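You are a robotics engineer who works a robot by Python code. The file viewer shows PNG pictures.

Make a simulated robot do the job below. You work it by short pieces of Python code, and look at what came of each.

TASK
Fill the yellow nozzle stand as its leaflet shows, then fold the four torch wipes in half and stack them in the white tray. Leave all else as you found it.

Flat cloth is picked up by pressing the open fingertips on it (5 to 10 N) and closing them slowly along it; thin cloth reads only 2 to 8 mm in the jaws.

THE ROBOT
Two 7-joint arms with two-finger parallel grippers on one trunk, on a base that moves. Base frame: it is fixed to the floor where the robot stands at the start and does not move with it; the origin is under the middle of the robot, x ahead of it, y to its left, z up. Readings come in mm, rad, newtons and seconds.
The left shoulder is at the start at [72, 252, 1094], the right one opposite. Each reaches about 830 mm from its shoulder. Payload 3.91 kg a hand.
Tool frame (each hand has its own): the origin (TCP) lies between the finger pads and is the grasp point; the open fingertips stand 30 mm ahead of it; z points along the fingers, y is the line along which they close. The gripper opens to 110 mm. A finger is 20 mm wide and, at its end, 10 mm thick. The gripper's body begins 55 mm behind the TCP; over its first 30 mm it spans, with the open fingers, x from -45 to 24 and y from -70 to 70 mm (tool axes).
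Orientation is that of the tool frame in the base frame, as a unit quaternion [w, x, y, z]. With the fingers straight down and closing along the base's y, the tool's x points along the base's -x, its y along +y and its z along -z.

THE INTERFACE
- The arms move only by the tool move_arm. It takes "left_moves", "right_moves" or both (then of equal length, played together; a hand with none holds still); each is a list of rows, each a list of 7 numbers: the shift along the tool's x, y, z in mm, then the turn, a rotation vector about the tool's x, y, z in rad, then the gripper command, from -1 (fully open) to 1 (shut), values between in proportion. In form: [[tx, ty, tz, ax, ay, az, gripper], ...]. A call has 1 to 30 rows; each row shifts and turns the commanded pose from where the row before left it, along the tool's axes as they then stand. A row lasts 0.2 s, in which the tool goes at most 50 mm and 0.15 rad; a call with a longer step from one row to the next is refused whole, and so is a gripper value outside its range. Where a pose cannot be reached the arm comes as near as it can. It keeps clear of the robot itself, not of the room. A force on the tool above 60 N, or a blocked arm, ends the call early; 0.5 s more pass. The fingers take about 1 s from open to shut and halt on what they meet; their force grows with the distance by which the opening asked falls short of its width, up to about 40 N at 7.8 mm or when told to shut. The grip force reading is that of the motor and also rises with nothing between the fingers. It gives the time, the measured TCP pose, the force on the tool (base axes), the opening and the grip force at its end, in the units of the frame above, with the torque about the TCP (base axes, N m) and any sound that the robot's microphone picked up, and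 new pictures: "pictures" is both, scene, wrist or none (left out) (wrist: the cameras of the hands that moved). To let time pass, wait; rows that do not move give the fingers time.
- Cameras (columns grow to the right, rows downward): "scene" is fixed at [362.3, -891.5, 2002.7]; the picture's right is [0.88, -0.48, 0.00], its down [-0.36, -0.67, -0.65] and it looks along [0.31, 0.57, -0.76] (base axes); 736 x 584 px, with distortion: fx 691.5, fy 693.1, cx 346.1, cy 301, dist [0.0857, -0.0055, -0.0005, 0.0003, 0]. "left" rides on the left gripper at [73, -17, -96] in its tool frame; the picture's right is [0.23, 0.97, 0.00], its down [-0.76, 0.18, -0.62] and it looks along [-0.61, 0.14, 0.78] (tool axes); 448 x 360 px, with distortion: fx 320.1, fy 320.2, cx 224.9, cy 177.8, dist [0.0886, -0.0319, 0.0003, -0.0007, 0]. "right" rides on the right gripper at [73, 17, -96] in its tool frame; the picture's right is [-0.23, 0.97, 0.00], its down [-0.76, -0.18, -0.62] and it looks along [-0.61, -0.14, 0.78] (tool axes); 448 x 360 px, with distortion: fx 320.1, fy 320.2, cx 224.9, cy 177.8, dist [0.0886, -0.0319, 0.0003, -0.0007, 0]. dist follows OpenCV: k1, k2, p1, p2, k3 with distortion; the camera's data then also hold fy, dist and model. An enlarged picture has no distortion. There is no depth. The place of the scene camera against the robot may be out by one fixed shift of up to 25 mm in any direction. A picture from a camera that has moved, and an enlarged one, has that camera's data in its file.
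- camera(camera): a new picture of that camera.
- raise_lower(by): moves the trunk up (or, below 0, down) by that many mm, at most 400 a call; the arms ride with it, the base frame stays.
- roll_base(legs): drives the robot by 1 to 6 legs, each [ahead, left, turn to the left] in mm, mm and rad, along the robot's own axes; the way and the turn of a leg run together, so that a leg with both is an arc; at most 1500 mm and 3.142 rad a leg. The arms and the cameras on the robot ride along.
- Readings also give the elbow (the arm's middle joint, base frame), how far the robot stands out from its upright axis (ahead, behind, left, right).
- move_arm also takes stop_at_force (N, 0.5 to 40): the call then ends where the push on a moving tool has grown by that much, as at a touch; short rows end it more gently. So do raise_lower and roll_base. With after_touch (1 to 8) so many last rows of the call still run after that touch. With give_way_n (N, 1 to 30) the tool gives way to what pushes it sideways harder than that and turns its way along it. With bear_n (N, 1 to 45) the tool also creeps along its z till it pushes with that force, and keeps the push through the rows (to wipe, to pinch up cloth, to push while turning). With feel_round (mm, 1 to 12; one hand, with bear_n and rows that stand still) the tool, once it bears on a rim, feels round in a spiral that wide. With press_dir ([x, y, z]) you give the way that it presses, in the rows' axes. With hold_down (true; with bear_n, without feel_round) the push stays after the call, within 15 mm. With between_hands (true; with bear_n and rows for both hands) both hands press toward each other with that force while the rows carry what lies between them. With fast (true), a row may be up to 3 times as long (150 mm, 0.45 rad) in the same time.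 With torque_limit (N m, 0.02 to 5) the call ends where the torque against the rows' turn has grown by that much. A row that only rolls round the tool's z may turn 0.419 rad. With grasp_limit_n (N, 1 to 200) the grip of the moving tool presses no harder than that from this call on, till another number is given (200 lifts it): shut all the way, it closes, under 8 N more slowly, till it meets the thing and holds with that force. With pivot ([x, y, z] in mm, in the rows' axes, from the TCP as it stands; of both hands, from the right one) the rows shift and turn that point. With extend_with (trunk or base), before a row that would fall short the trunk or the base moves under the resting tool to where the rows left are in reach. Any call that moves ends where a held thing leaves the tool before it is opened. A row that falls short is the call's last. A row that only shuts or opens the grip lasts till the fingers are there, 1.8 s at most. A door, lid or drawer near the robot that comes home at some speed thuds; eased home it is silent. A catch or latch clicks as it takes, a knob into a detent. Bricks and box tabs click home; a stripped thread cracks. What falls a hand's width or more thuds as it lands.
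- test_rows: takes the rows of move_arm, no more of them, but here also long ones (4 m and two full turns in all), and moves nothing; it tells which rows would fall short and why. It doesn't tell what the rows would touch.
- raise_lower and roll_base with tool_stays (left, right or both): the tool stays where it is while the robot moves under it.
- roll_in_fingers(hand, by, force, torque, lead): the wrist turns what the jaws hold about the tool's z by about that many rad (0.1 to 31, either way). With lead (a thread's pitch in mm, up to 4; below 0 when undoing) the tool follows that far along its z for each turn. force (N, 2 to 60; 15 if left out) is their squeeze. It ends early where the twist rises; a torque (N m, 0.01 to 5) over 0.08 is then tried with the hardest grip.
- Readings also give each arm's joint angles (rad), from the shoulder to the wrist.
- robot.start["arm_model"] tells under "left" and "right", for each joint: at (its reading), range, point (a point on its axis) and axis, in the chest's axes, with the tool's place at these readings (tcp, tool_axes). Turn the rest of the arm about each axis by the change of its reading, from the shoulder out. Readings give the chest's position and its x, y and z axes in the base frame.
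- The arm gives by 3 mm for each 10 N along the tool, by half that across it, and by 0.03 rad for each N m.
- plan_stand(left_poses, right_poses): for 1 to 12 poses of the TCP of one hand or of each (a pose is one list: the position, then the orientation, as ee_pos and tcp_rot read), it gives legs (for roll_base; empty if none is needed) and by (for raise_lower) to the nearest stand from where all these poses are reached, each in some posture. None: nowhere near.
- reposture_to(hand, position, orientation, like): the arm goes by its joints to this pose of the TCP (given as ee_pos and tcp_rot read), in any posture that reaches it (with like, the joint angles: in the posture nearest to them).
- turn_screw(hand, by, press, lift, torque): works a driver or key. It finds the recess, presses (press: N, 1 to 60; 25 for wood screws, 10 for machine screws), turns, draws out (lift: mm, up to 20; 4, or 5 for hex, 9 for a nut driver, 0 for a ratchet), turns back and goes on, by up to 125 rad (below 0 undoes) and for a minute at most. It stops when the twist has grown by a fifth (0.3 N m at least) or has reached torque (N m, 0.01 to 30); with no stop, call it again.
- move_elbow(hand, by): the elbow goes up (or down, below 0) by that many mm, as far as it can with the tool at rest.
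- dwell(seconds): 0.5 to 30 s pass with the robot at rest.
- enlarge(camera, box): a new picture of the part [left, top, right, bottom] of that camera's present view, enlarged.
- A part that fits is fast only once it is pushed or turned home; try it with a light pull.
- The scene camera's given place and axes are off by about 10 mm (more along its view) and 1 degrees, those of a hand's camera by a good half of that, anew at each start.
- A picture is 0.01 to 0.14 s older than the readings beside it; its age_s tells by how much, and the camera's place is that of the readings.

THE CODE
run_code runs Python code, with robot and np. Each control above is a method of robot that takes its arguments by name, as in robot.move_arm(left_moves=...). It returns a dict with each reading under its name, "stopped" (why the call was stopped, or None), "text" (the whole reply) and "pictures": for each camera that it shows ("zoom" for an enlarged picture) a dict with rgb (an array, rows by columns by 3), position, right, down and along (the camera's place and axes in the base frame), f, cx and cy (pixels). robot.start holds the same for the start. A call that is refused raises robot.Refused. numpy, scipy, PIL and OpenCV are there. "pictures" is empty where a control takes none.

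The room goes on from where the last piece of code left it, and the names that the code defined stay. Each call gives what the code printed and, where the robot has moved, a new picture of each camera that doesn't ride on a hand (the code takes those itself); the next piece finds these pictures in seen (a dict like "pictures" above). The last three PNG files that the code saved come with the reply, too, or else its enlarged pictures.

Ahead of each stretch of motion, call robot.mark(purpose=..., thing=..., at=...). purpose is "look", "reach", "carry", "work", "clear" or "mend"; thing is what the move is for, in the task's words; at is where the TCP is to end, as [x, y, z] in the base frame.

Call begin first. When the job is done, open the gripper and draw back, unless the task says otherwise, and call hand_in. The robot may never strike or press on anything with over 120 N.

Request:
begin()

```text
The code runs in /workdir/runs/start0.
time: 0.0
left_ee_pos: [447.7, 208.0, 1081.9]
left_tcp_rot: [0.0, 0.001, 1.0, 0.001]
left_force: [0.0, 0.0, 0.0]
left_wrist_torque: [0.0, 0.0, 0.0]
left_opening: 109.8
left_gripper_force: 0.0
left_joint angles: [2.644, 0.796, -1.7, 1.913, -1.126, 1.693, -2.025]
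left_elbow: [291.0, 468.9, 1222.0]
right_ee_pos: [316.9, -180.5, 1034.4]
right_tcp_rot: [0.004, -0.002, 1.0, 0.002]
right_force: [0.0, 0.0, 0.0]
right_wrist_torque: [0.0, 0.0, 0.0]
right_opening: 109.8
right_gripper_force: 0.0
right_joint angles: [2.19, 0.812, -1.136, 2.412, -1.152, 1.843, -1.473]
right_elbow: [318.0, -474.9, 1129.1]
trunk travel left (down, up): [-358.0, 157.0]
robot x, y, heading: [-0.0, -1.9, -0.003]
stands out: [500.0, 300.0, 540.0, 550.0]
chest position: [54.8, 0.1, 1103.6]
chest axes: [[0.8641, 0.0, -0.5034], [0.0, 1.0, 0.0], [0.5034, 0.0, 0.8641]]
at 0 s; pictures: scene
```

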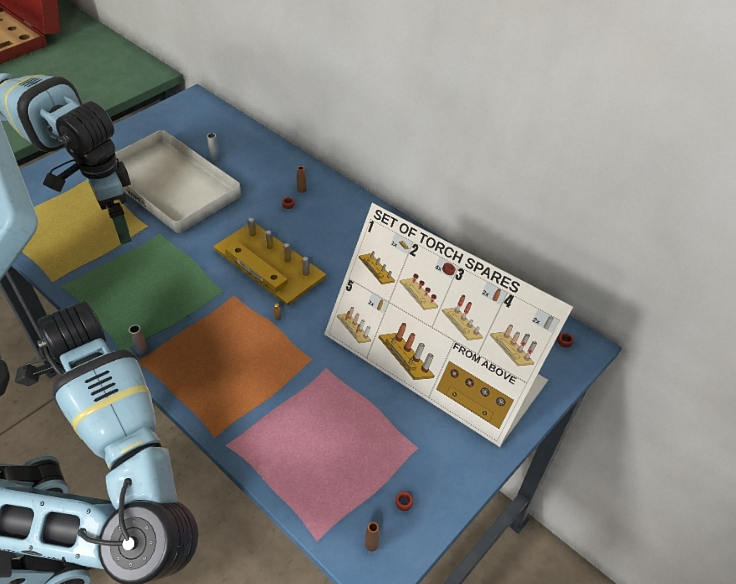

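```python
from PIL import Image
import cv2, json
print(robot.start.keys())
print(robot.start["arm_model"])
def save(p,name,scale=1):
    im=Image.fromarray(np.asarray(p['rgb']).astype('uint8'))
    if scale!=1: im=im.resize((im.width*scale,im.height*scale),Image.LANCZOS)
    im.save(name)
r=robot.enlarge(camera='scene',box=[320,195,580,450]); z=r['pictures']['zoom']; print({k:v for k,v in z.items() if k!='rgb'}, z['rgb'].shape); save(z,'a.png')
r=robot.enlarge(camera='scene',box=[180,120,350,330]); z=r['pictures']['zoom']; save(z,'b.png')
r=robot.camera(camera='scene'); save(r['pictures']['scene'],'c.png',2)
print({k:v for k,v in r['pictures']['scene'].items() if k!='rgb'})
```

```text
dict_keys(['stopped', 'text', 'time', 'left_ee_pos', 'left_tcp_rot', 'left_force', 'left_wrist_torque', 'left_opening', 'left_gripper_force', 'left_joint angles', 'left_elbow', 'right_ee_pos', 'right_tcp_rot', 'right_force', 'right_wrist_torque', 'right_opening', 'right_gripper_force', 'right_joint angles', 'right_elbow', 'trunk travel left (down, up)', 'robot x, y, heading', 'stands out', 'chest position', 'chest axes', 'pictures', 'arm_model'])
{'left': {'at': [2.64382, 0.79587, -1.70013, 1.91358, -1.12591, 1.69245, -2.02371], 'range': [[-1.15192, 2.96706], [-0.40143, 2.56563], [-2.56563, 2.56563], [0.03491, 2.51327], [-2.86234, 2.86234], [-2.00713, 2.00713], [-3.00197, 3.00197]], 'point': [[20.0, 182.0, 0.0], [20.0, 252.0, 0.0], [53.3, 323.3, 61.4], [144.7, 469.0, 221.4], [189.5, 394.3, 276.1], [254.9, 207.6, 343.3], [282.6, 207.7, 295.8]], 'axis': [[0.0, -1.0, 0.0], [-0.8787, 0.0, 0.4774], [-0.334, -0.7145, -0.6148], [0.8273, 0.0903, -0.5544], [-0.3131, 0.8936, -0.3217], [0.777, 0.4358, 0.4543], [-0.5041, -0.0016, 0.8636]], 'slides': [False, False, False, False, False, False, False],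 'tcp': [350.7, 207.9, 179.2], 'tool_axes': [[-0.8636, 0.002, -0.5041], [0.0009, 1.0, 0.0024], [0.5041, 0.0016, -0.8636]]}, 'right': {'at': [2.19056, 0.81228, -1.13691, 2.41274, -1.15122, 1.84324, -1.47236], 'range': [[-1.15192, 2.96706], [-0.40143, 2.56563], [-2.56563, 2.56563], [0.03491, 2.51327], [-2.86234, 2.86234], [-2.00713, 2.00713], [-3.00197, 3.00197]], 'point': [[20.0, -182.0, 0.0], [20.0, -252.0, 0.0], [75.9, -324.5, 39.9], [215.1, -474.8, 154.7], [210.9, -381.3, 197.1], [164.3, -181.3, 235.6], [192.3, -181.1, 188.3]], 'axis': [[0.0, -1.0, 0.0], [0.5808, 0.0, -0.814], [0.56, -0.7258, 0.3995], [-0.7754, -0.2891, 0.5614], [-0.2232, 0.9571, 0.1846], [-0.8553, -0.1015, -0.508], [0.5103, 0.0038, -0.86]], 'slides': [False, False, False, False, False, False, False], 'tcp': [261.2, -180.6, 72.2], 'tool_axes': [[-0.86, -0.0032, -0.5103], [-0.0047, 1.0, 0.0017], [0.5103, 0.0038, -0.86]]}}
{'position': array([ 362.3, -891.5, 2002.7]), 'right': array([ 0.8779, -0.4788,  0.    ]), 'down': array([-0.3639, -0.6672, -0.65  ]), 'along': array([ 0.3112,  0.5706, -0.7599]), 'f': 1587.9, 'cx': 131.9, 'cy': 242.3, 'age_s': 0.036} (582, 736, 3)
{'position': array([ 362.3, -891.5, 2002.7]), 'right': array([ 0.8779, -0.4788,  0.    ]), 'down': array([-0.3639, -0.6672, -0.65  ]), 'along': array([ 0.3112,  0.5706, -0.7599]), 'f': 691.5, 'cx': 346.1, 'cy': 301.0, 'fy': 693.1, 'dist': array([ 0.0857, -0.0055, -0.0005,  0.0003,  0.    ]), 'model': 'radial', 'age_s': 0.036}
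at 0 s; pictures: a.png, b.png, c.png
```

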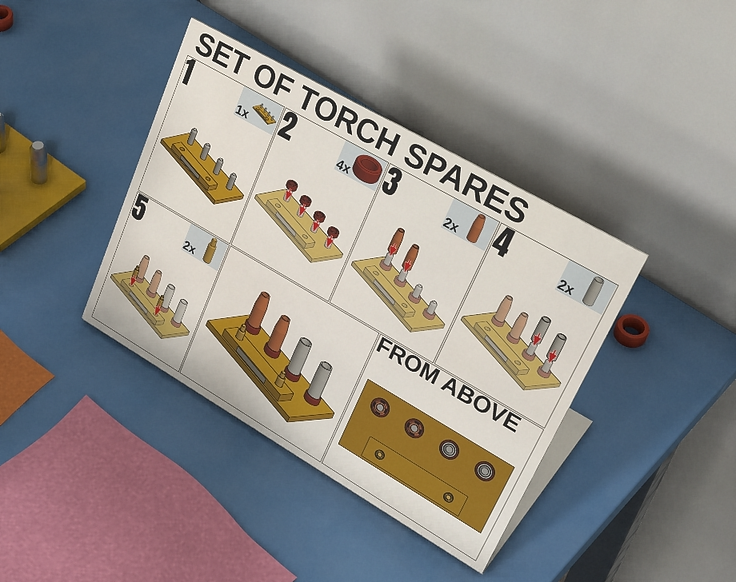

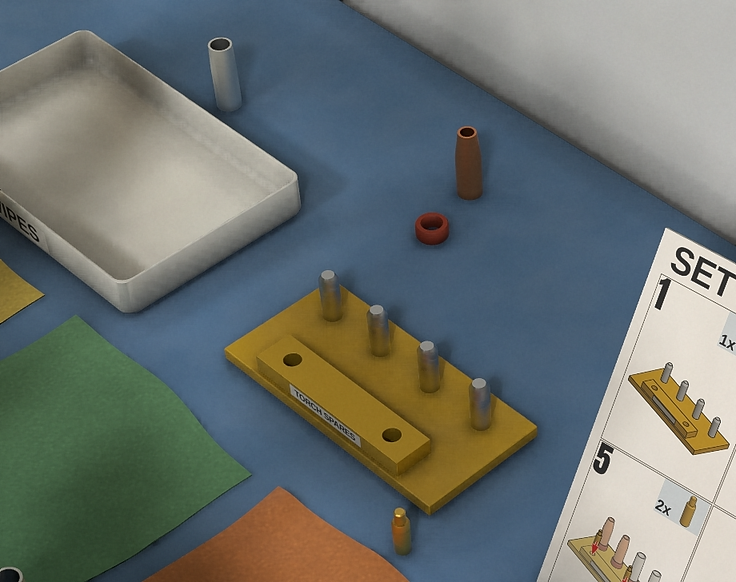

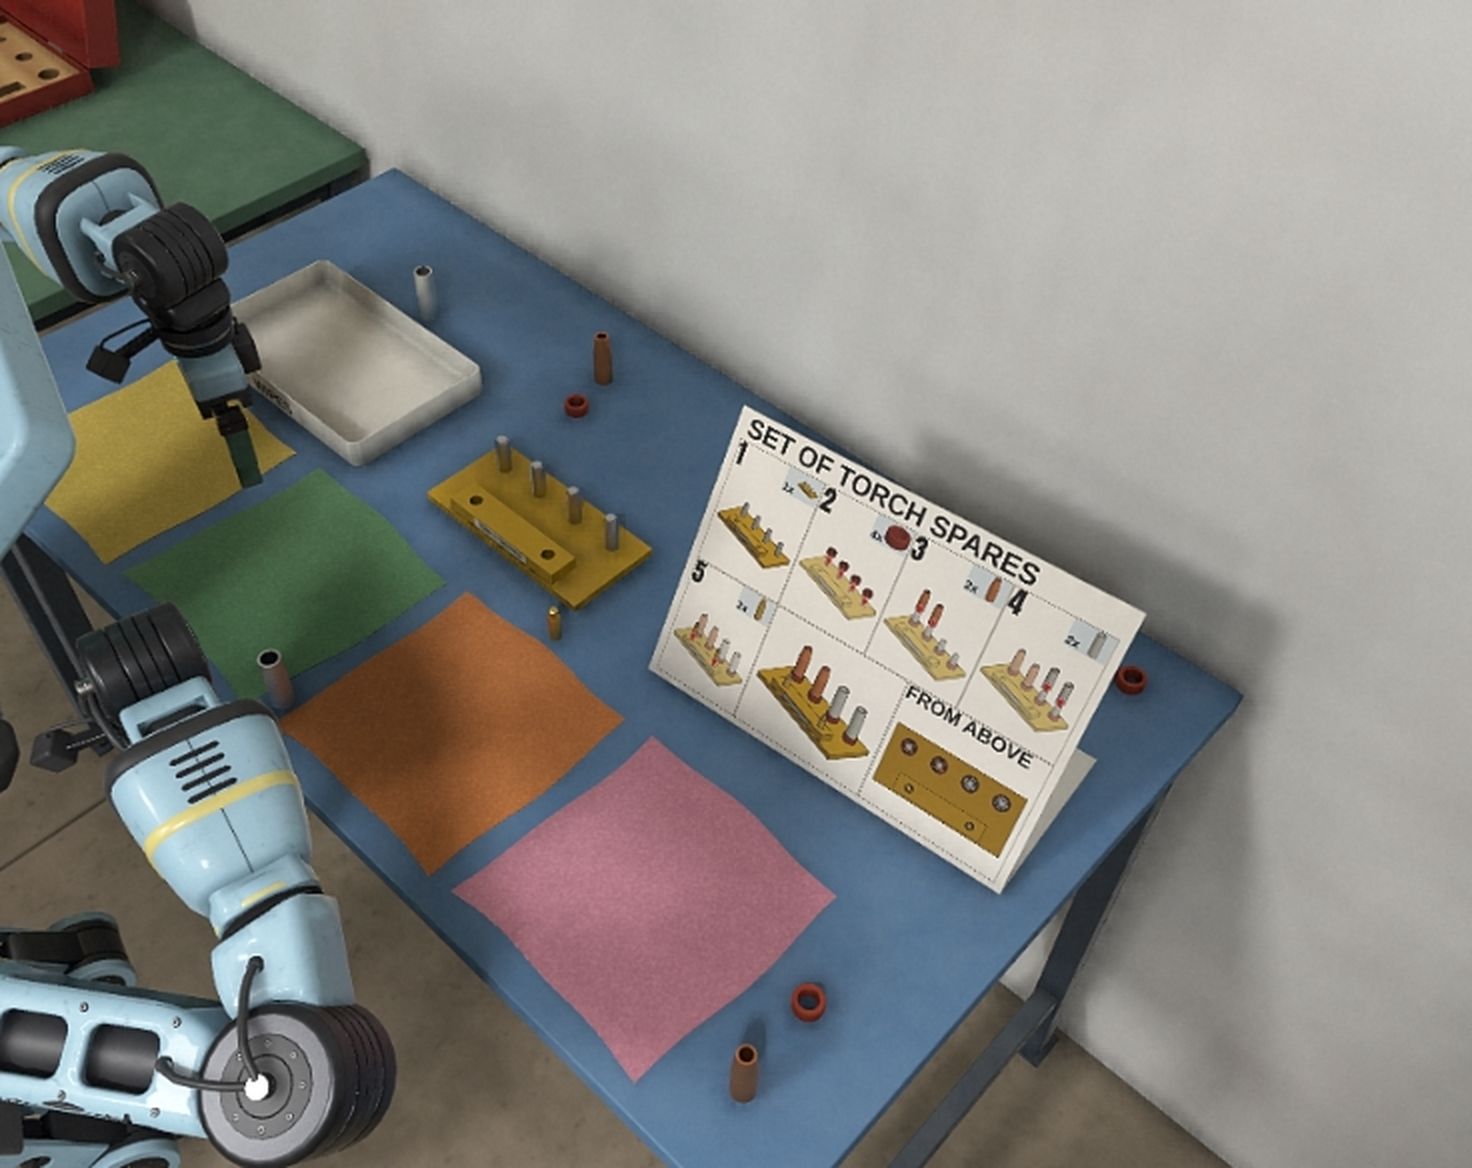

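```python
def zoom(cam,box,name):
    z=robot.enlarge(camera=cam,box=box)['pictures']['zoom']; save(z,name); return z
zoom('scene',[345,215,470,330],'a.png');
zoom('scene',[430,260,560,380],'b.png');
zoom('scene',[325,275,455,400],'c.png');
```

```text
at 0 s; pictures: a.png, b.png, c.png
```

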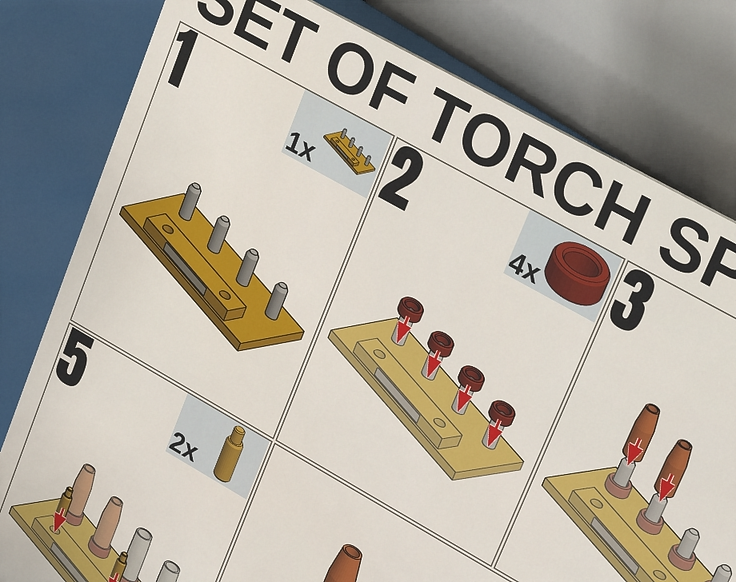

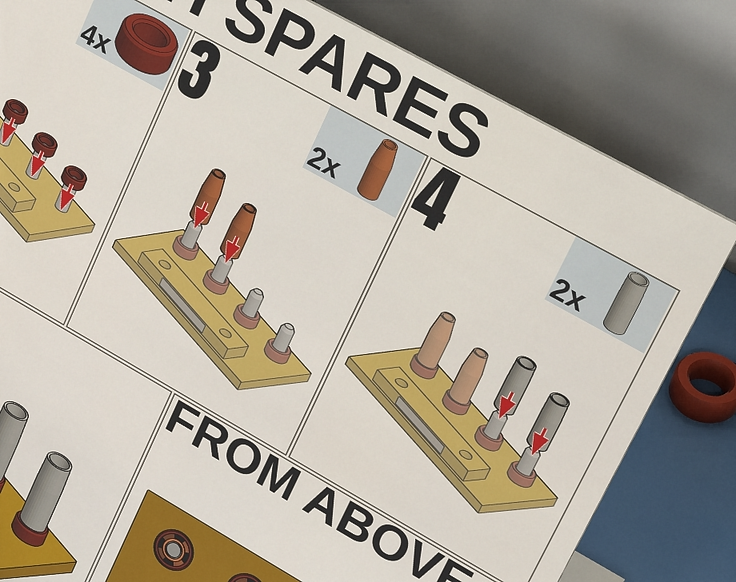

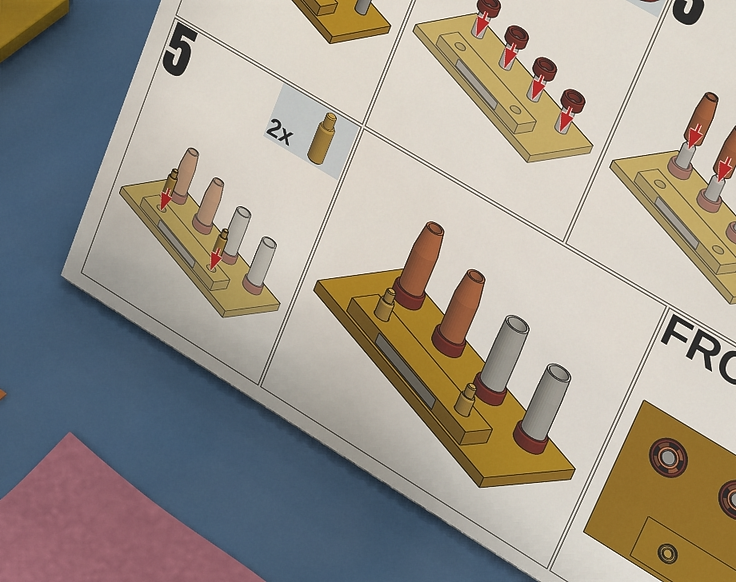

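```python
L0=robot.camera(camera='left')['pictures']['left']; R0=robot.camera(camera='right')['pictures']['right']
save(L0,'a.png',2); save(R0,'b.png',2)
for p in (L0,R0): print({k:v for k,v in p.items() if k!='rgb'})
zoom('scene',[425,330,535,440],'c.png');
```

```text
{'position': array([ 375.9,  192. , 1178.5]), 'right': array([-0.2242,  0.9746,  0.0026]), 'down': array([0.762 , 0.1736, 0.6239]), 'along': array([ 0.6076,  0.1418, -0.7815]), 'f': 320.1, 'cx': 224.9, 'cy': 177.8, 'fy': 320.2, 'dist': array([ 0.0886, -0.0319,  0.0003, -0.0007,  0.    ]), 'model': 'radial', 'age_s': 0.023}
{'position': array([ 244.1, -164.1, 1130. ]), 'right': array([0.2253, 0.9743, 0.0065]), 'down': array([ 0.7573, -0.1792,  0.628 ]), 'along': array([ 0.6131, -0.1366, -0.7781]), 'f': 320.1, 'cx': 224.9, 'cy': 177.8, 'fy': 320.2, 'dist': array([ 0.0886, -0.0319,  0.0003, -0.0007,  0.    ]), 'model': 'radial', 'age_s': 0.049}
at 0 s; pictures: a.png, b.png, c.png
```

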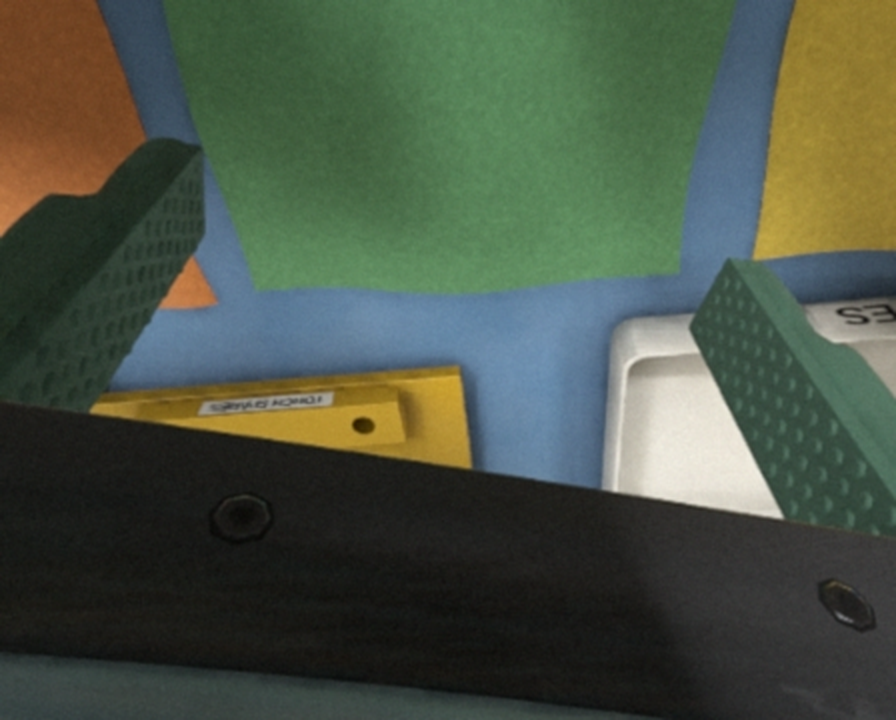

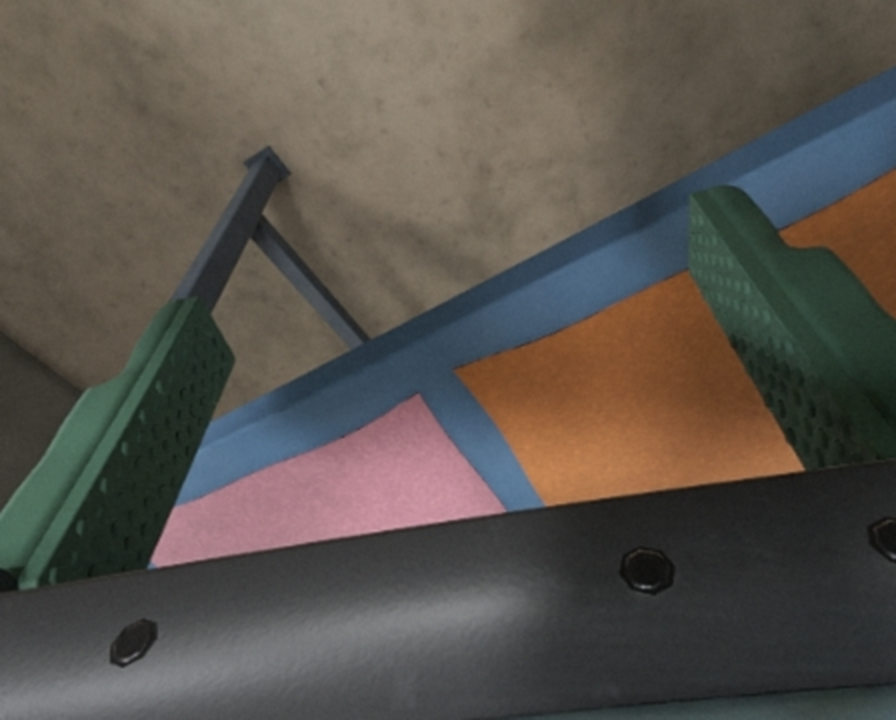

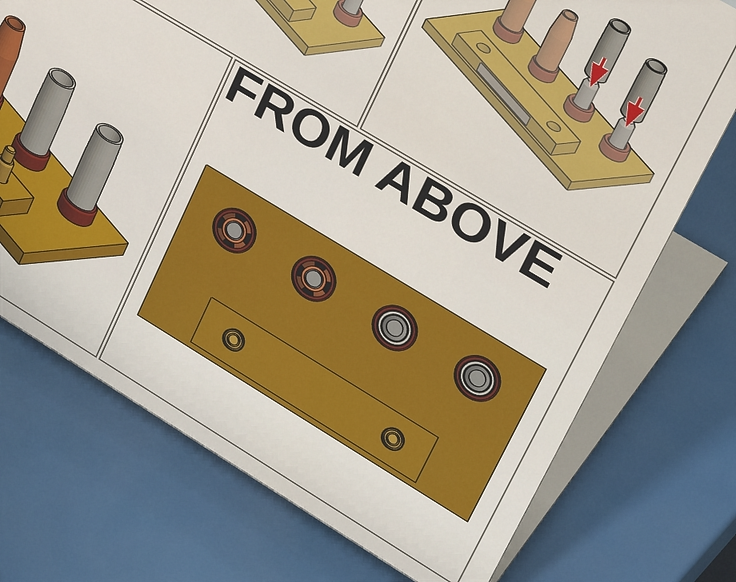

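```python
zoom('scene',[0,60,240,290],'a.png');
zoom('scene',[0,230,230,440],'b.png');
zoom('scene',[430,230,650,480],'c.png');
```

```text
at 0 s; pictures: a.png, b.png, c.png
```

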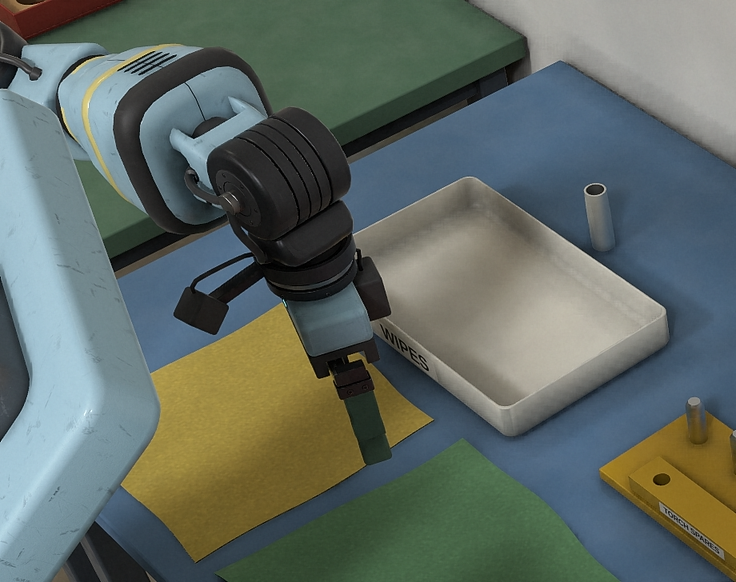

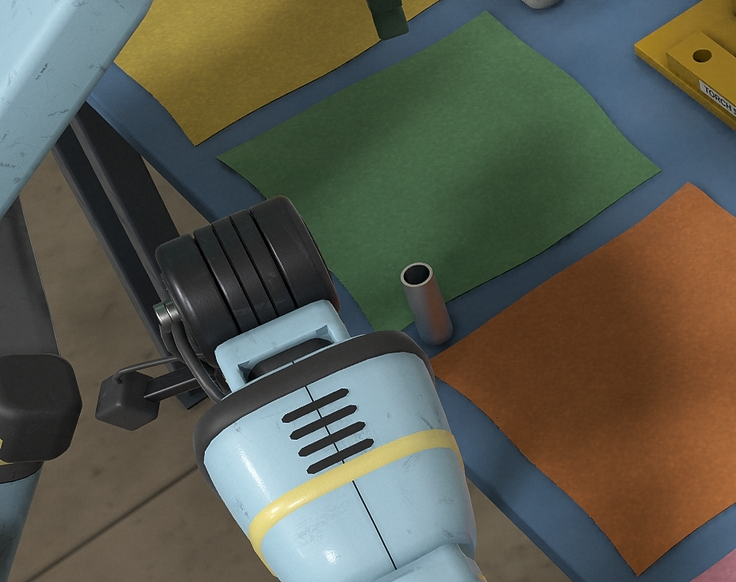

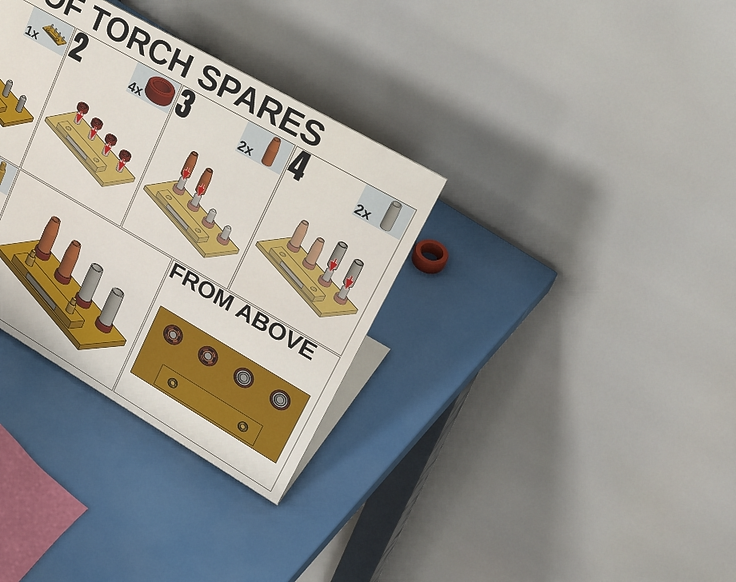

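```python
S0=robot.camera(camera='scene')['pictures']['scene']
def ray(p,u,v):
    fx=p['f']; fy=p.get('fy',fx)
    if p.get('dist') is not None:
        K=np.array([[fx,0,p['cx']],[0,fy,p['cy']],[0,0,1.]])
        x,y=cv2.undistortPoints(np.array([[[u,v]]],float),K,np.asarray(p['dist'],float))[0,0]
    else: x,y=(u-p['cx'])/fx,(v-p['cy'])/fy
    d=x*np.asarray(p['right'])+y*np.asarray(p['down'])+np.asarray(p['along'])
    return np.asarray(p['position'],float),d/np.linalg.norm(d)
def onz(p,u,v,z):
    o,d=ray(p,u,v); return o+d*(z-o[2])/d[2]
def proj(p,X):
    X=np.atleast_2d(X)-np.asarray(p['position']); c=np.stack([X@p['right'],X@p['down'],X@p['along']],1)
    K=np.array([[p['f'],0,p['cx']],[0,p.get('fy',p['f']),p['cy']],[0,0,1.]])
    d=np.asarray(p['dist'],float) if p.get('dist') is not None else np.zeros(5)
    return cv2.projectPoints(c,np.zeros(3),np.zeros(3),K,d)[0][:,0]
def tri(rays):
    A=np.zeros((3,3));b=np.zeros(3)
    for o,d in rays:
        M=np.eye(3)-np.outer(d,d);A+=M;b+=M@o
    X=np.linalg.solve(A,b)
    return X,[np.linalg.norm(np.cross(X-o,d)) for o,d in rays]
np.set_printoptions(precision=1,suppress=True)
h=lambda u,v:((u-.5)/2,(v-.5)/2)
for c,a,b in [(L0,(257,290),(446,583)),(L0,(680,274),(319,469)),(L0,(217,303),(467,591)),(L0,(459,367),(428,494)),(L0,(363,425),(476,500)),(L0,(754,260),(296,454)),(R0,(455,370),(430,876)),(R0,(419,394),(452,890))]:
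    print(tri([ray(c,*h(*a)),ray(S0,*h(*b))]))
```

```text
(array([607.1, 127.5, 851.8]), [np.float64(0.7128840596814717), np.float64(0.712884059681602)])
(array([544.7, 373.8, 844.4]), [np.float64(1.1038760090185387), np.float64(1.1038760090185142)])
(array([622.3, 104.9, 852.2]), [np.float64(1.2260604614386874), np.float64(1.2260604614387702)])
(array([638.3, 260. , 855.5]), [np.float64(3.1338245949632357), np.float64(3.1338245949630594)])
(array([678.6, 204.1, 878.8]), [np.float64(0.822279291477514), np.float64(0.8222792914776633)])
(array([528.9, 414.2, 841.1]), [np.float64(1.9355209353953198), np.float64(1.9355209353950884)])
(array([ 458.6, -211.2,  867.4]), [np.float64(2.326715675320288), np.float64(2.3267156753202642)])
(array([ 470.9, -234.3,  867.3]), [np.float64(2.3310056779843746), np.float64(2.3310056779843986)])
at 0 s; pictures: none, as the robot has not moved
```

```python
def ortho(p,z,xr,yr,s=1.0,grid=100):
    xs=np.arange(xr[1],xr[0],-1/s); ys=np.arange(yr[1],yr[0],-1/s)
    X,Y=np.meshgrid(xs,ys,indexing='ij')
    P=np.stack([X.ravel(),Y.ravel(),np.full(X.size,z)],1)-np.asarray(p['position'])
    c=np.stack([P@p['right'],P@p['down'],P@p['along']],1)
    x=c[:,0]/c[:,2];y=c[:,1]/c[:,2]
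    if p.get('dist') is not None:
        k1,k2,p1,p2,k3=p['dist']; r2=x*x+y*y; f=1+k1*r2+k2*r2*r2
        x,y=x*f+2*p1*x*y+p2*(r2+2*x*x), y*f+p1*(r2+2*y*y)+2*p2*x*y
        x[r2>1.3]=-9
    u=(x*p['f']+p['cx']).reshape(X.shape).astype('float32'); v=(y*p.get('fy',p['f'])+p['cy']).reshape(X.shape).astype('float32')
    u[(c[:,2]<0).reshape(X.shape)]=-9
    im=cv2.remap(np.ascontiguousarray(p['rgb']).astype('uint8'),u,v,cv2.INTER_CUBIC)
    if grid:
        ov=im.copy()
        for gx in range(int(np.ceil(xr[0]/grid))*grid,int(xr[1])+1,grid):
            r=int(round((xr[1]-gx)*s)); cv2.line(ov,(0,r),(im.shape[1],r),(255,255,255),1); cv2.putText(im,str(gx),(2,r-2),0,0.4,(255,255,0),1);cv2.putText(ov,str(gx),(2,r-2),0,0.4,(255,255,0),1)
        for gy in range(int(np.ceil(yr[0]/grid))*grid,int(yr[1])+1,grid):
            c_=int(round((yr[1]-gy)*s)); cv2.line(ov,(c_,0),(c_,im.shape[0]),(255,255,255),1); cv2.putText(im,str(gy),(c_+2,12),0,0.4,(255,255,0),1);cv2.putText(ov,str(gy),(c_+2,12),0,0.4,(255,255,0),1)
        im=cv2.addWeighted(im,0.7,ov,0.3,0)
    return im
Image.fromarray(ortho(S0,852,(150,1250),(-800,900),0.8)).save('a.png')
for n,(u,v) in dict(ring1=(577,409),ring2=(1131,684),ring3=(808,1006),cu1=(603,379),cu2=(742,1092),gr1=(428,316),gr2=(281,702),tip=(555,635),peg1=(504,468),peg4=(612,545),lf1=(649,668),lf2=(1001,893),lf3=(1096,760),tc1=(393,169),tc2=(1243,695)).items():
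    print(n,onz(S0,*h(u,v),852))
```

```text
ring1 [858.4 317.8 852. ]
ring2 [1178.3 -341.6  852. ]
ring3 [ 700.6 -480.9  852. ]
cu1 [911.7 353.1 852. ]
cu2 [ 612.8 -518.   852. ]
gr1 [764.5 575.3 852. ]
gr2 [399.2  56.9 852. ]
tip [682.    3.1 852. ]
peg1 [736.9 264.7 852. ]
peg4 [794.2  91.6 852. ]
lf1 [749.9 -84.9 852. ]
lf2 [ 914.7 -472.5  852. ]
lf3 [1086.1 -398.6  852. ]
tc1 [847.2 918.  852. ]
tc2 [1268. -406.  852.]
at 0 s; pictures: a.png
```

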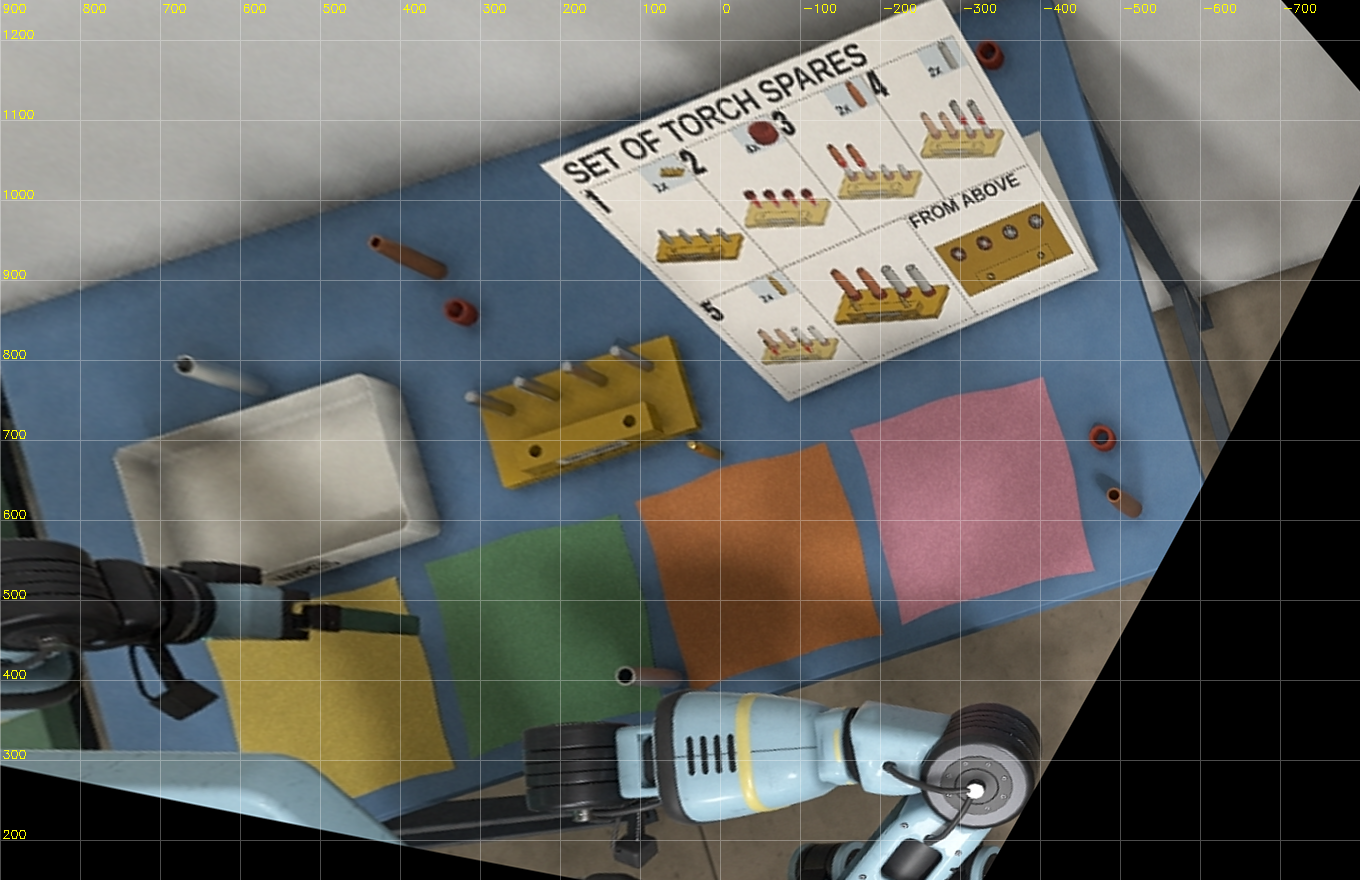

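```python
zoom('scene',[0,330,260,584],'a.png');
zoom('scene',[0,0,260,200],'b.png');
from scipy.spatial.transform import Rotation as Rot
def q2R(q): return Rot.from_quat([q[1],q[2],q[3],q[0]]).as_matrix()
def R2q(R):
    x,y,z,w=Rot.from_matrix(R).as_quat(); return [float(w),float(x),float(y),float(z)]
def Rz(a): return Rot.from_euler('z',a,degrees=True).as_matrix()
def Ry(a): return Rot.from_euler('y',a,degrees=True).as_matrix()
def Rx(a): return Rot.from_euler('x',a,degrees=True).as_matrix()
D=np.array([[-1,0,0],[0,1,0],[0,0,-1.]])
def ori(yaw,tilt=0,roll=0): # yaw about z; tilt>0: fingers point forward (away from robot)
    return Rz(yaw)@Ry(-tilt)@Rx(roll)@D
def pose(p,R): return [float(x) for x in p]+R2q(R)
print(ori(0,30))
for t in (0,30,45):
  print(t)
  for n,hd,p in [('peg1','left',(737,265,900)),('peg4','left',(794,92,900)),('peg4','right',(794,92,900)),('ring1','left',(858,318,880)),('cu1','left',(912,353,900)),('ring2','right',(1178,-342,880))]:
    r=robot.plan_stand(**{hd+'_poses':[pose(p,ori(17.6,t))]})
    print(n,hd,r['text'])
for z in (100,200,300): print(onz(S0,45,470,z),onz(S0,60,490,z),onz(S0,80,575,z))
```

```text
[[-0.9  0.   0.5]
 [ 0.   1.   0. ]
 [-0.5  0.  -0.9]]
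0
peg1 left legs: [[150.0, 0.0, 0.0]]
by: 0.0
peg4 left legs: [[225.0, -75.0, 0.0]]
by: 0.0
peg4 right legs: [[225.0, 75.0, 0.0], [0.0, 0.0, 0.262]]
by: 0.0
ring1 left legs: [[225.0, -75.0, 0.0], [0.0, 0.0, -0.262]]
by: 0.0
cu1 left legs: [[150.0, 75.0, 0.0], [0.0, 0.0, -0.524]]
by: 0.0
ring2 right legs: [[900.0, -750.0, 0.0], [0.0, 0.0, 1.047]]
by: 0.0
30
peg1 left legs: [[75.0, 0.0, 0.0]]
by: 0.0
peg4 left legs: [[150.0, -75.0, 0.0]]
by: 0.0
peg4 right legs: [[150.0, 150.0, 0.0]]
by: 0.0
ring1 left legs: [[225.0, 0.0, 0.0]]
by: 0.0
cu1 left legs: [[300.0, -150.0, 0.0]]
by: 0.0
ring2 right legs: [[300.0, -375.0, 0.0], [0.0, 0.0, 1.047]]
by: 0.0
45
peg1 left legs: [[75.0, 0.0, 0.0]]
by: 0.0
peg4 left legs: [[150.0, 0.0, 0.0]]
by: 0.0
peg4 right legs: [[150.0, 75.0, 0.0]]
by: 0.0
ring1 left legs: [[150.0, 0.0, 0.0]]
by: 0.0
cu1 left legs: [[225.0, 0.0, 0.0]]
by: 0.0
ring2 right legs: [[300.0, -375.0, 0.0], [0.0, 0.0, 1.047]]
by: 0.0
[ 48.9 387.8 100. ] [ 71.9 303.3 100. ] [ 62.3  36.1 100. ]
[ 65.4 320.5 200. ] [ 87.1 240.5 200. ] [ 78.1 -12.6 200. ]
[ 81.8 253.3 300. ] [102.4 177.7 300. ] [ 93.8 -61.4 300. ]
at 0 s; pictures: scene, a.png, b.png
```

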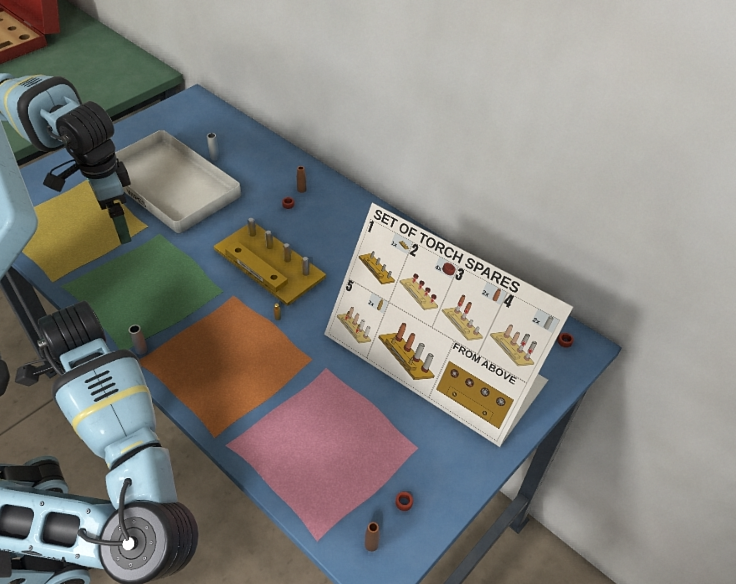

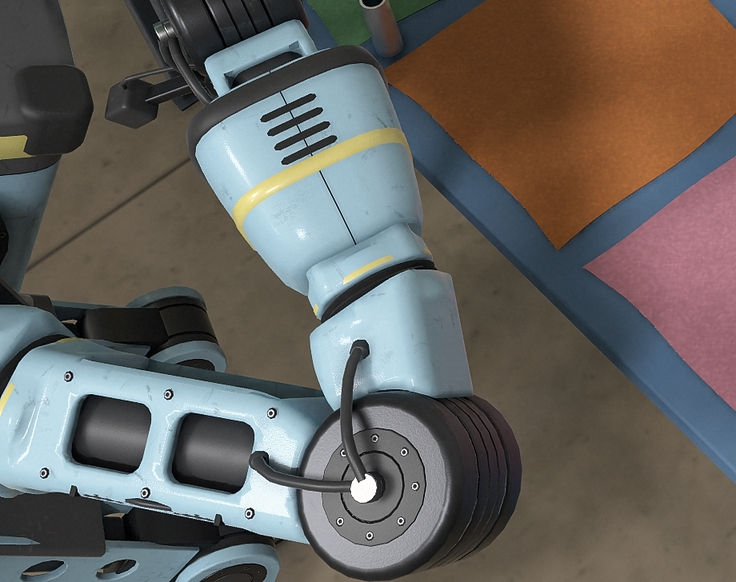

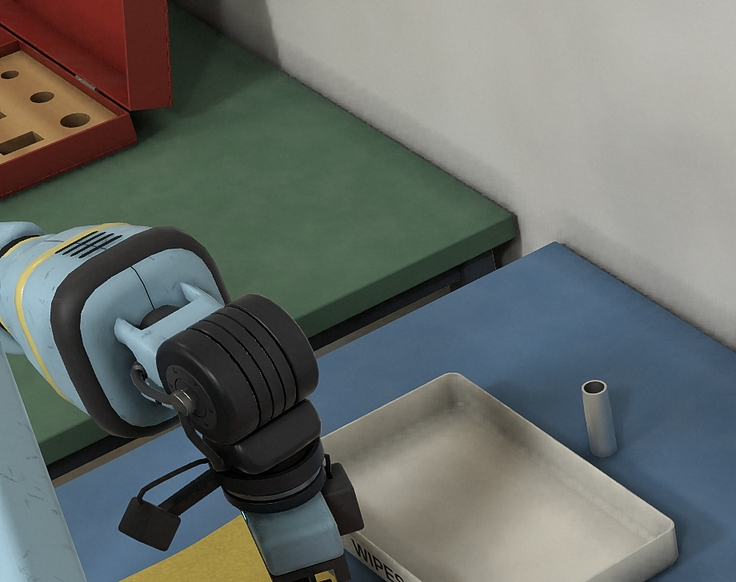

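```python
def zoomat(cam,p,X,half):
    u,v=proj(p,X)[0]; H,W=p['rgb'].shape[:2]
    hw=half*W/H
    box=[float(u-hw),float(v-half),float(u+hw),float(v+half)]
    box=[int(round(b)) for b in box]
    return robot.enlarge(camera=cam,box=box)['pictures']['zoom']
Z={}
for n,X in dict(r1=(880,335,880),r2=(1178,-342,860),r3=(660,-500,880),st=(740,170,880),g1=(764,575,880),g2=(399,57,890),tip=(682,3,870)).items():
    Z[n]=zoomat('scene',S0,X,49); print(n,Z[n]['f'],Z[n]['cx'],Z[n]['cy'])
def tile(ims,cols):
    H,W=ims[0].shape[:2]; rows=(len(ims)+cols-1)//cols
    o=np.zeros((H*rows,W*cols,3),'uint8')
    for i,m in enumerate(ims): o[i//cols*H:i//cols*H+H,i%cols*W:i%cols*W+W]=m
    return o
Image.fromarray(tile([Z[k]['rgb'] for k in ('r1','r2','r3','st')],2)).save('a.png')
Image.fromarray(tile([Z[k]['rgb'] for k in ('g1','g2','tip')],2)).save('b.png')
print(robot.test_rows(left_moves=[[-100,0,0,0,0,0,-1],[-300,0,100,0,0,0,-1]]))
for z in (1100,1134,1160): print(onz(S0,*h(744,405),z),onz(S0,*h(1145,612),z))
```

```text
r1 4142.7 687.8 957.4
r2 4142.7 -935.0 59.3
r3 4130.2 107.5 -977.9
st 4128.6 829.8 594.2
g1 4141.4 1164.3 1191.7
g2 4139.2 1613.3 65.3
tip 4118.0 781.3 225.8
{'stopped': None, 'text': 'left hand would fall short: row 2 (row 2: joint 7 at its end (1 is at the shoulder); short by 155.0 mm and 0.0 rad; no clear posture reaches the last pose from here; it does with the base 200.0 mm ahead and 0.0 to the left; with extend_with the robot looks for a place from which the rows are in reach)', 'left hand would fall short': 'row 2 (row 2: joint 7 at its end (1 is at the shoulder); short by 155.0 mm and 0.0 rad; no clear posture reaches the last pose from here; it does with the base 200.0 mm ahead and 0.0 to the left; with extend_with the robot looks for a place from which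 the rows are in reach)', 'pictures': {}}
[ 897.1  -15.5 1100. ] [1062.9 -406.3 1100. ]
[ 876.9  -48.5 1134. ] [1036.5 -424.5 1134. ]
[ 861.5  -73.7 1160. ] [1016.3 -438.5 1160. ]
at 0 s; pictures: scene, a.png, b.png
```

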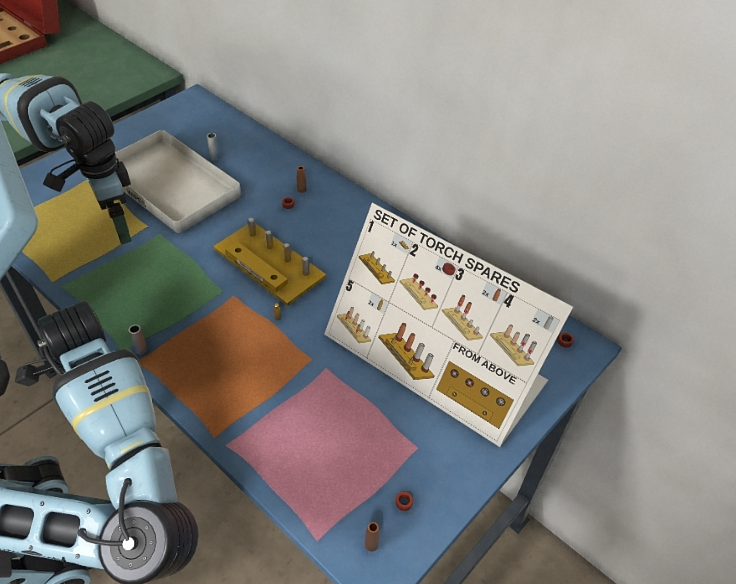

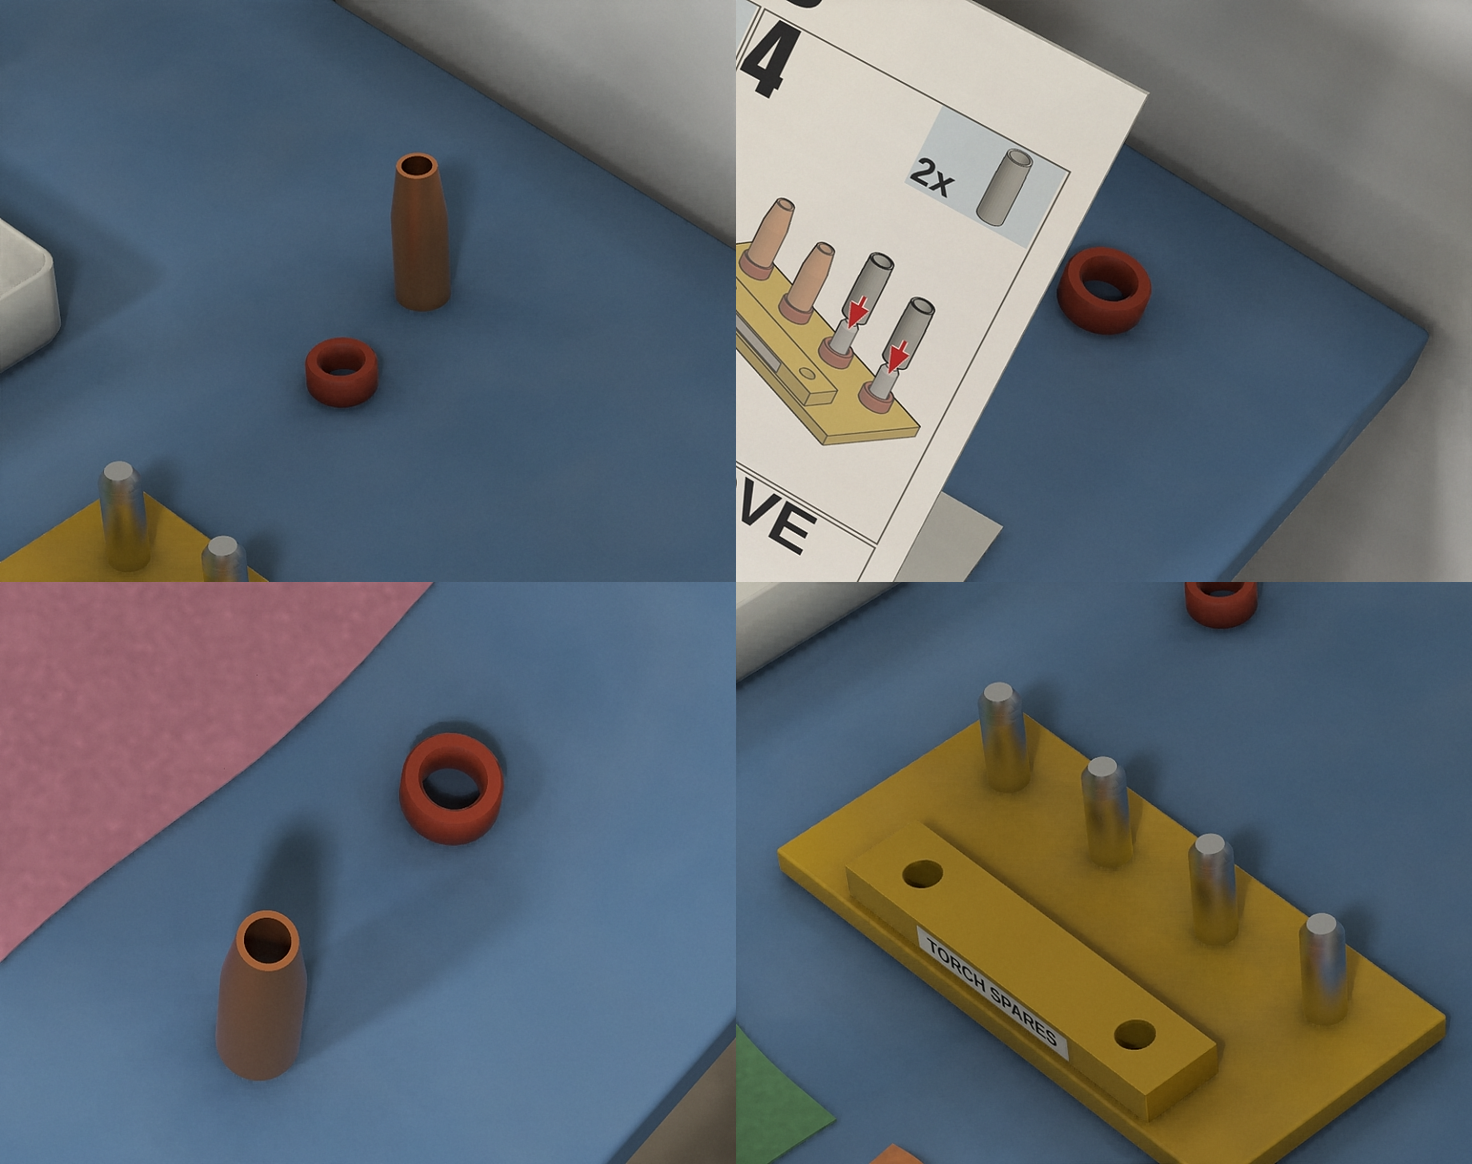

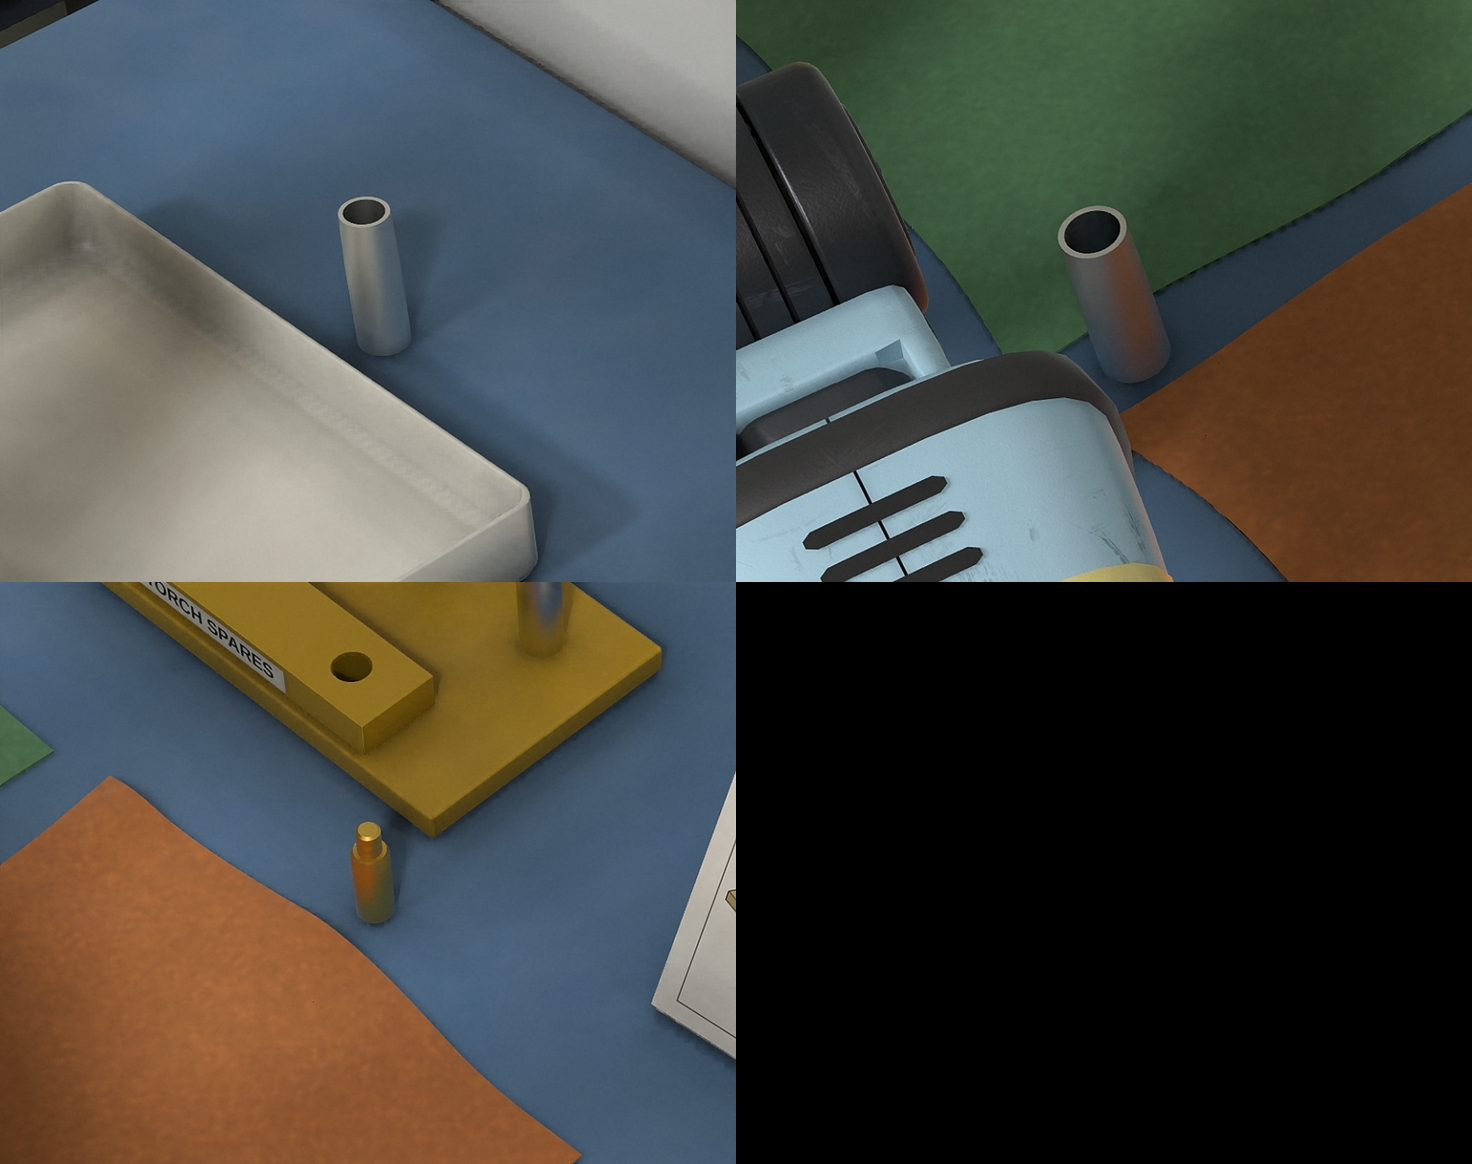

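```python
def ony(p,u,v,y):
    o,d=ray(p,u,v); return o+d*(y-o[1])/d[1]
for y in (-150,-100,-50,0,50): print(y,ony(S0,24,365,y),ony(S0,12,392,y),ony(S0,36,215,y),ony(S0,0,425,y),ony(S0,70,468,y))
TA=17.6; RT=Rz(TA)
def W(u,v,z): return RT@np.array([u,v,z],float)
def T(p): return RT.T@np.asarray(p,float)
for t in (0,10,20,25):
  for yaw in (0,-15):
    r=robot.plan_stand(left_poses=[pose(W(975,61,900),ori(TA+yaw,t)),pose(W(902,317,900),ori(TA,t)),pose(W(783,30,950),ori(TA+yaw,t))],right_poses=[pose(W(522,-670,885),ori(TA,0)),pose(W(783,-31,950),ori(TA,0)),pose(W(783,-153,950),ori(TA,0))])
    l=r.get('legs'); print(t,yaw,r['text'].replace('\n',' '), T([l[0][0],l[0][1],0]) if l else None)
```

```text
-150 [ 236.6 -150.  1169.9] [ 204.3 -150.  1123.5] [ 335.3 -150.  1417.8] [ 165.8 -150.  1061.3] [ 214.6 -150.   874.1]
-100 [ 228.1 -100.  1113.7] [ 193.6 -100.  1064.2] [ 333.5 -100.  1378.3] [ 152.5 -100.   997.8] [ 204.6 -100.   798. ]
-50 [ 219.7  -50.  1057.5] [ 183.   -50.  1004.9] [ 331.7  -50.  1338.9] [139.3 -50.  934.3] [194.6 -50.  721.9]
0 [ 211.2    0.  1001.4] [172.3   0.  945.6] [ 329.8    0.  1299.5] [126.   -0.  870.9] [184.7   0.  645.8]
50 [202.7  50.  945.2] [161.7  50.  886.3] [ 328.   50. 1260.] [112.8  50.  807.4] [174.7  50.  569.7]
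0 0 legs: None by: None None
0 -15 legs: None by: None None
10 0 legs: [[225.0, 75.0, 0.0]] by: 0.0 [237.1   3.5   0. ]
10 -15 legs: [[225.0, 75.0, 0.0]] by: 0.0 [237.1   3.5   0. ]
20 0 legs: [[225.0, 75.0, 0.0]] by: 0.0 [237.1   3.5   0. ]
20 -15 legs: [[225.0, 75.0, 0.0]] by: 0.0 [237.1   3.5   0. ]
25 0 legs: [[225.0, 75.0, 0.0], [0.0, 0.0, 0.262]] by: 0.0 [237.1   3.5   0. ]
25 -15 legs: [[225.0, 75.0, 0.0], [0.0, 0.0, 0.262]] by: 0.0 [237.1   3.5   0. ]
at 0 s; pictures: scene
```

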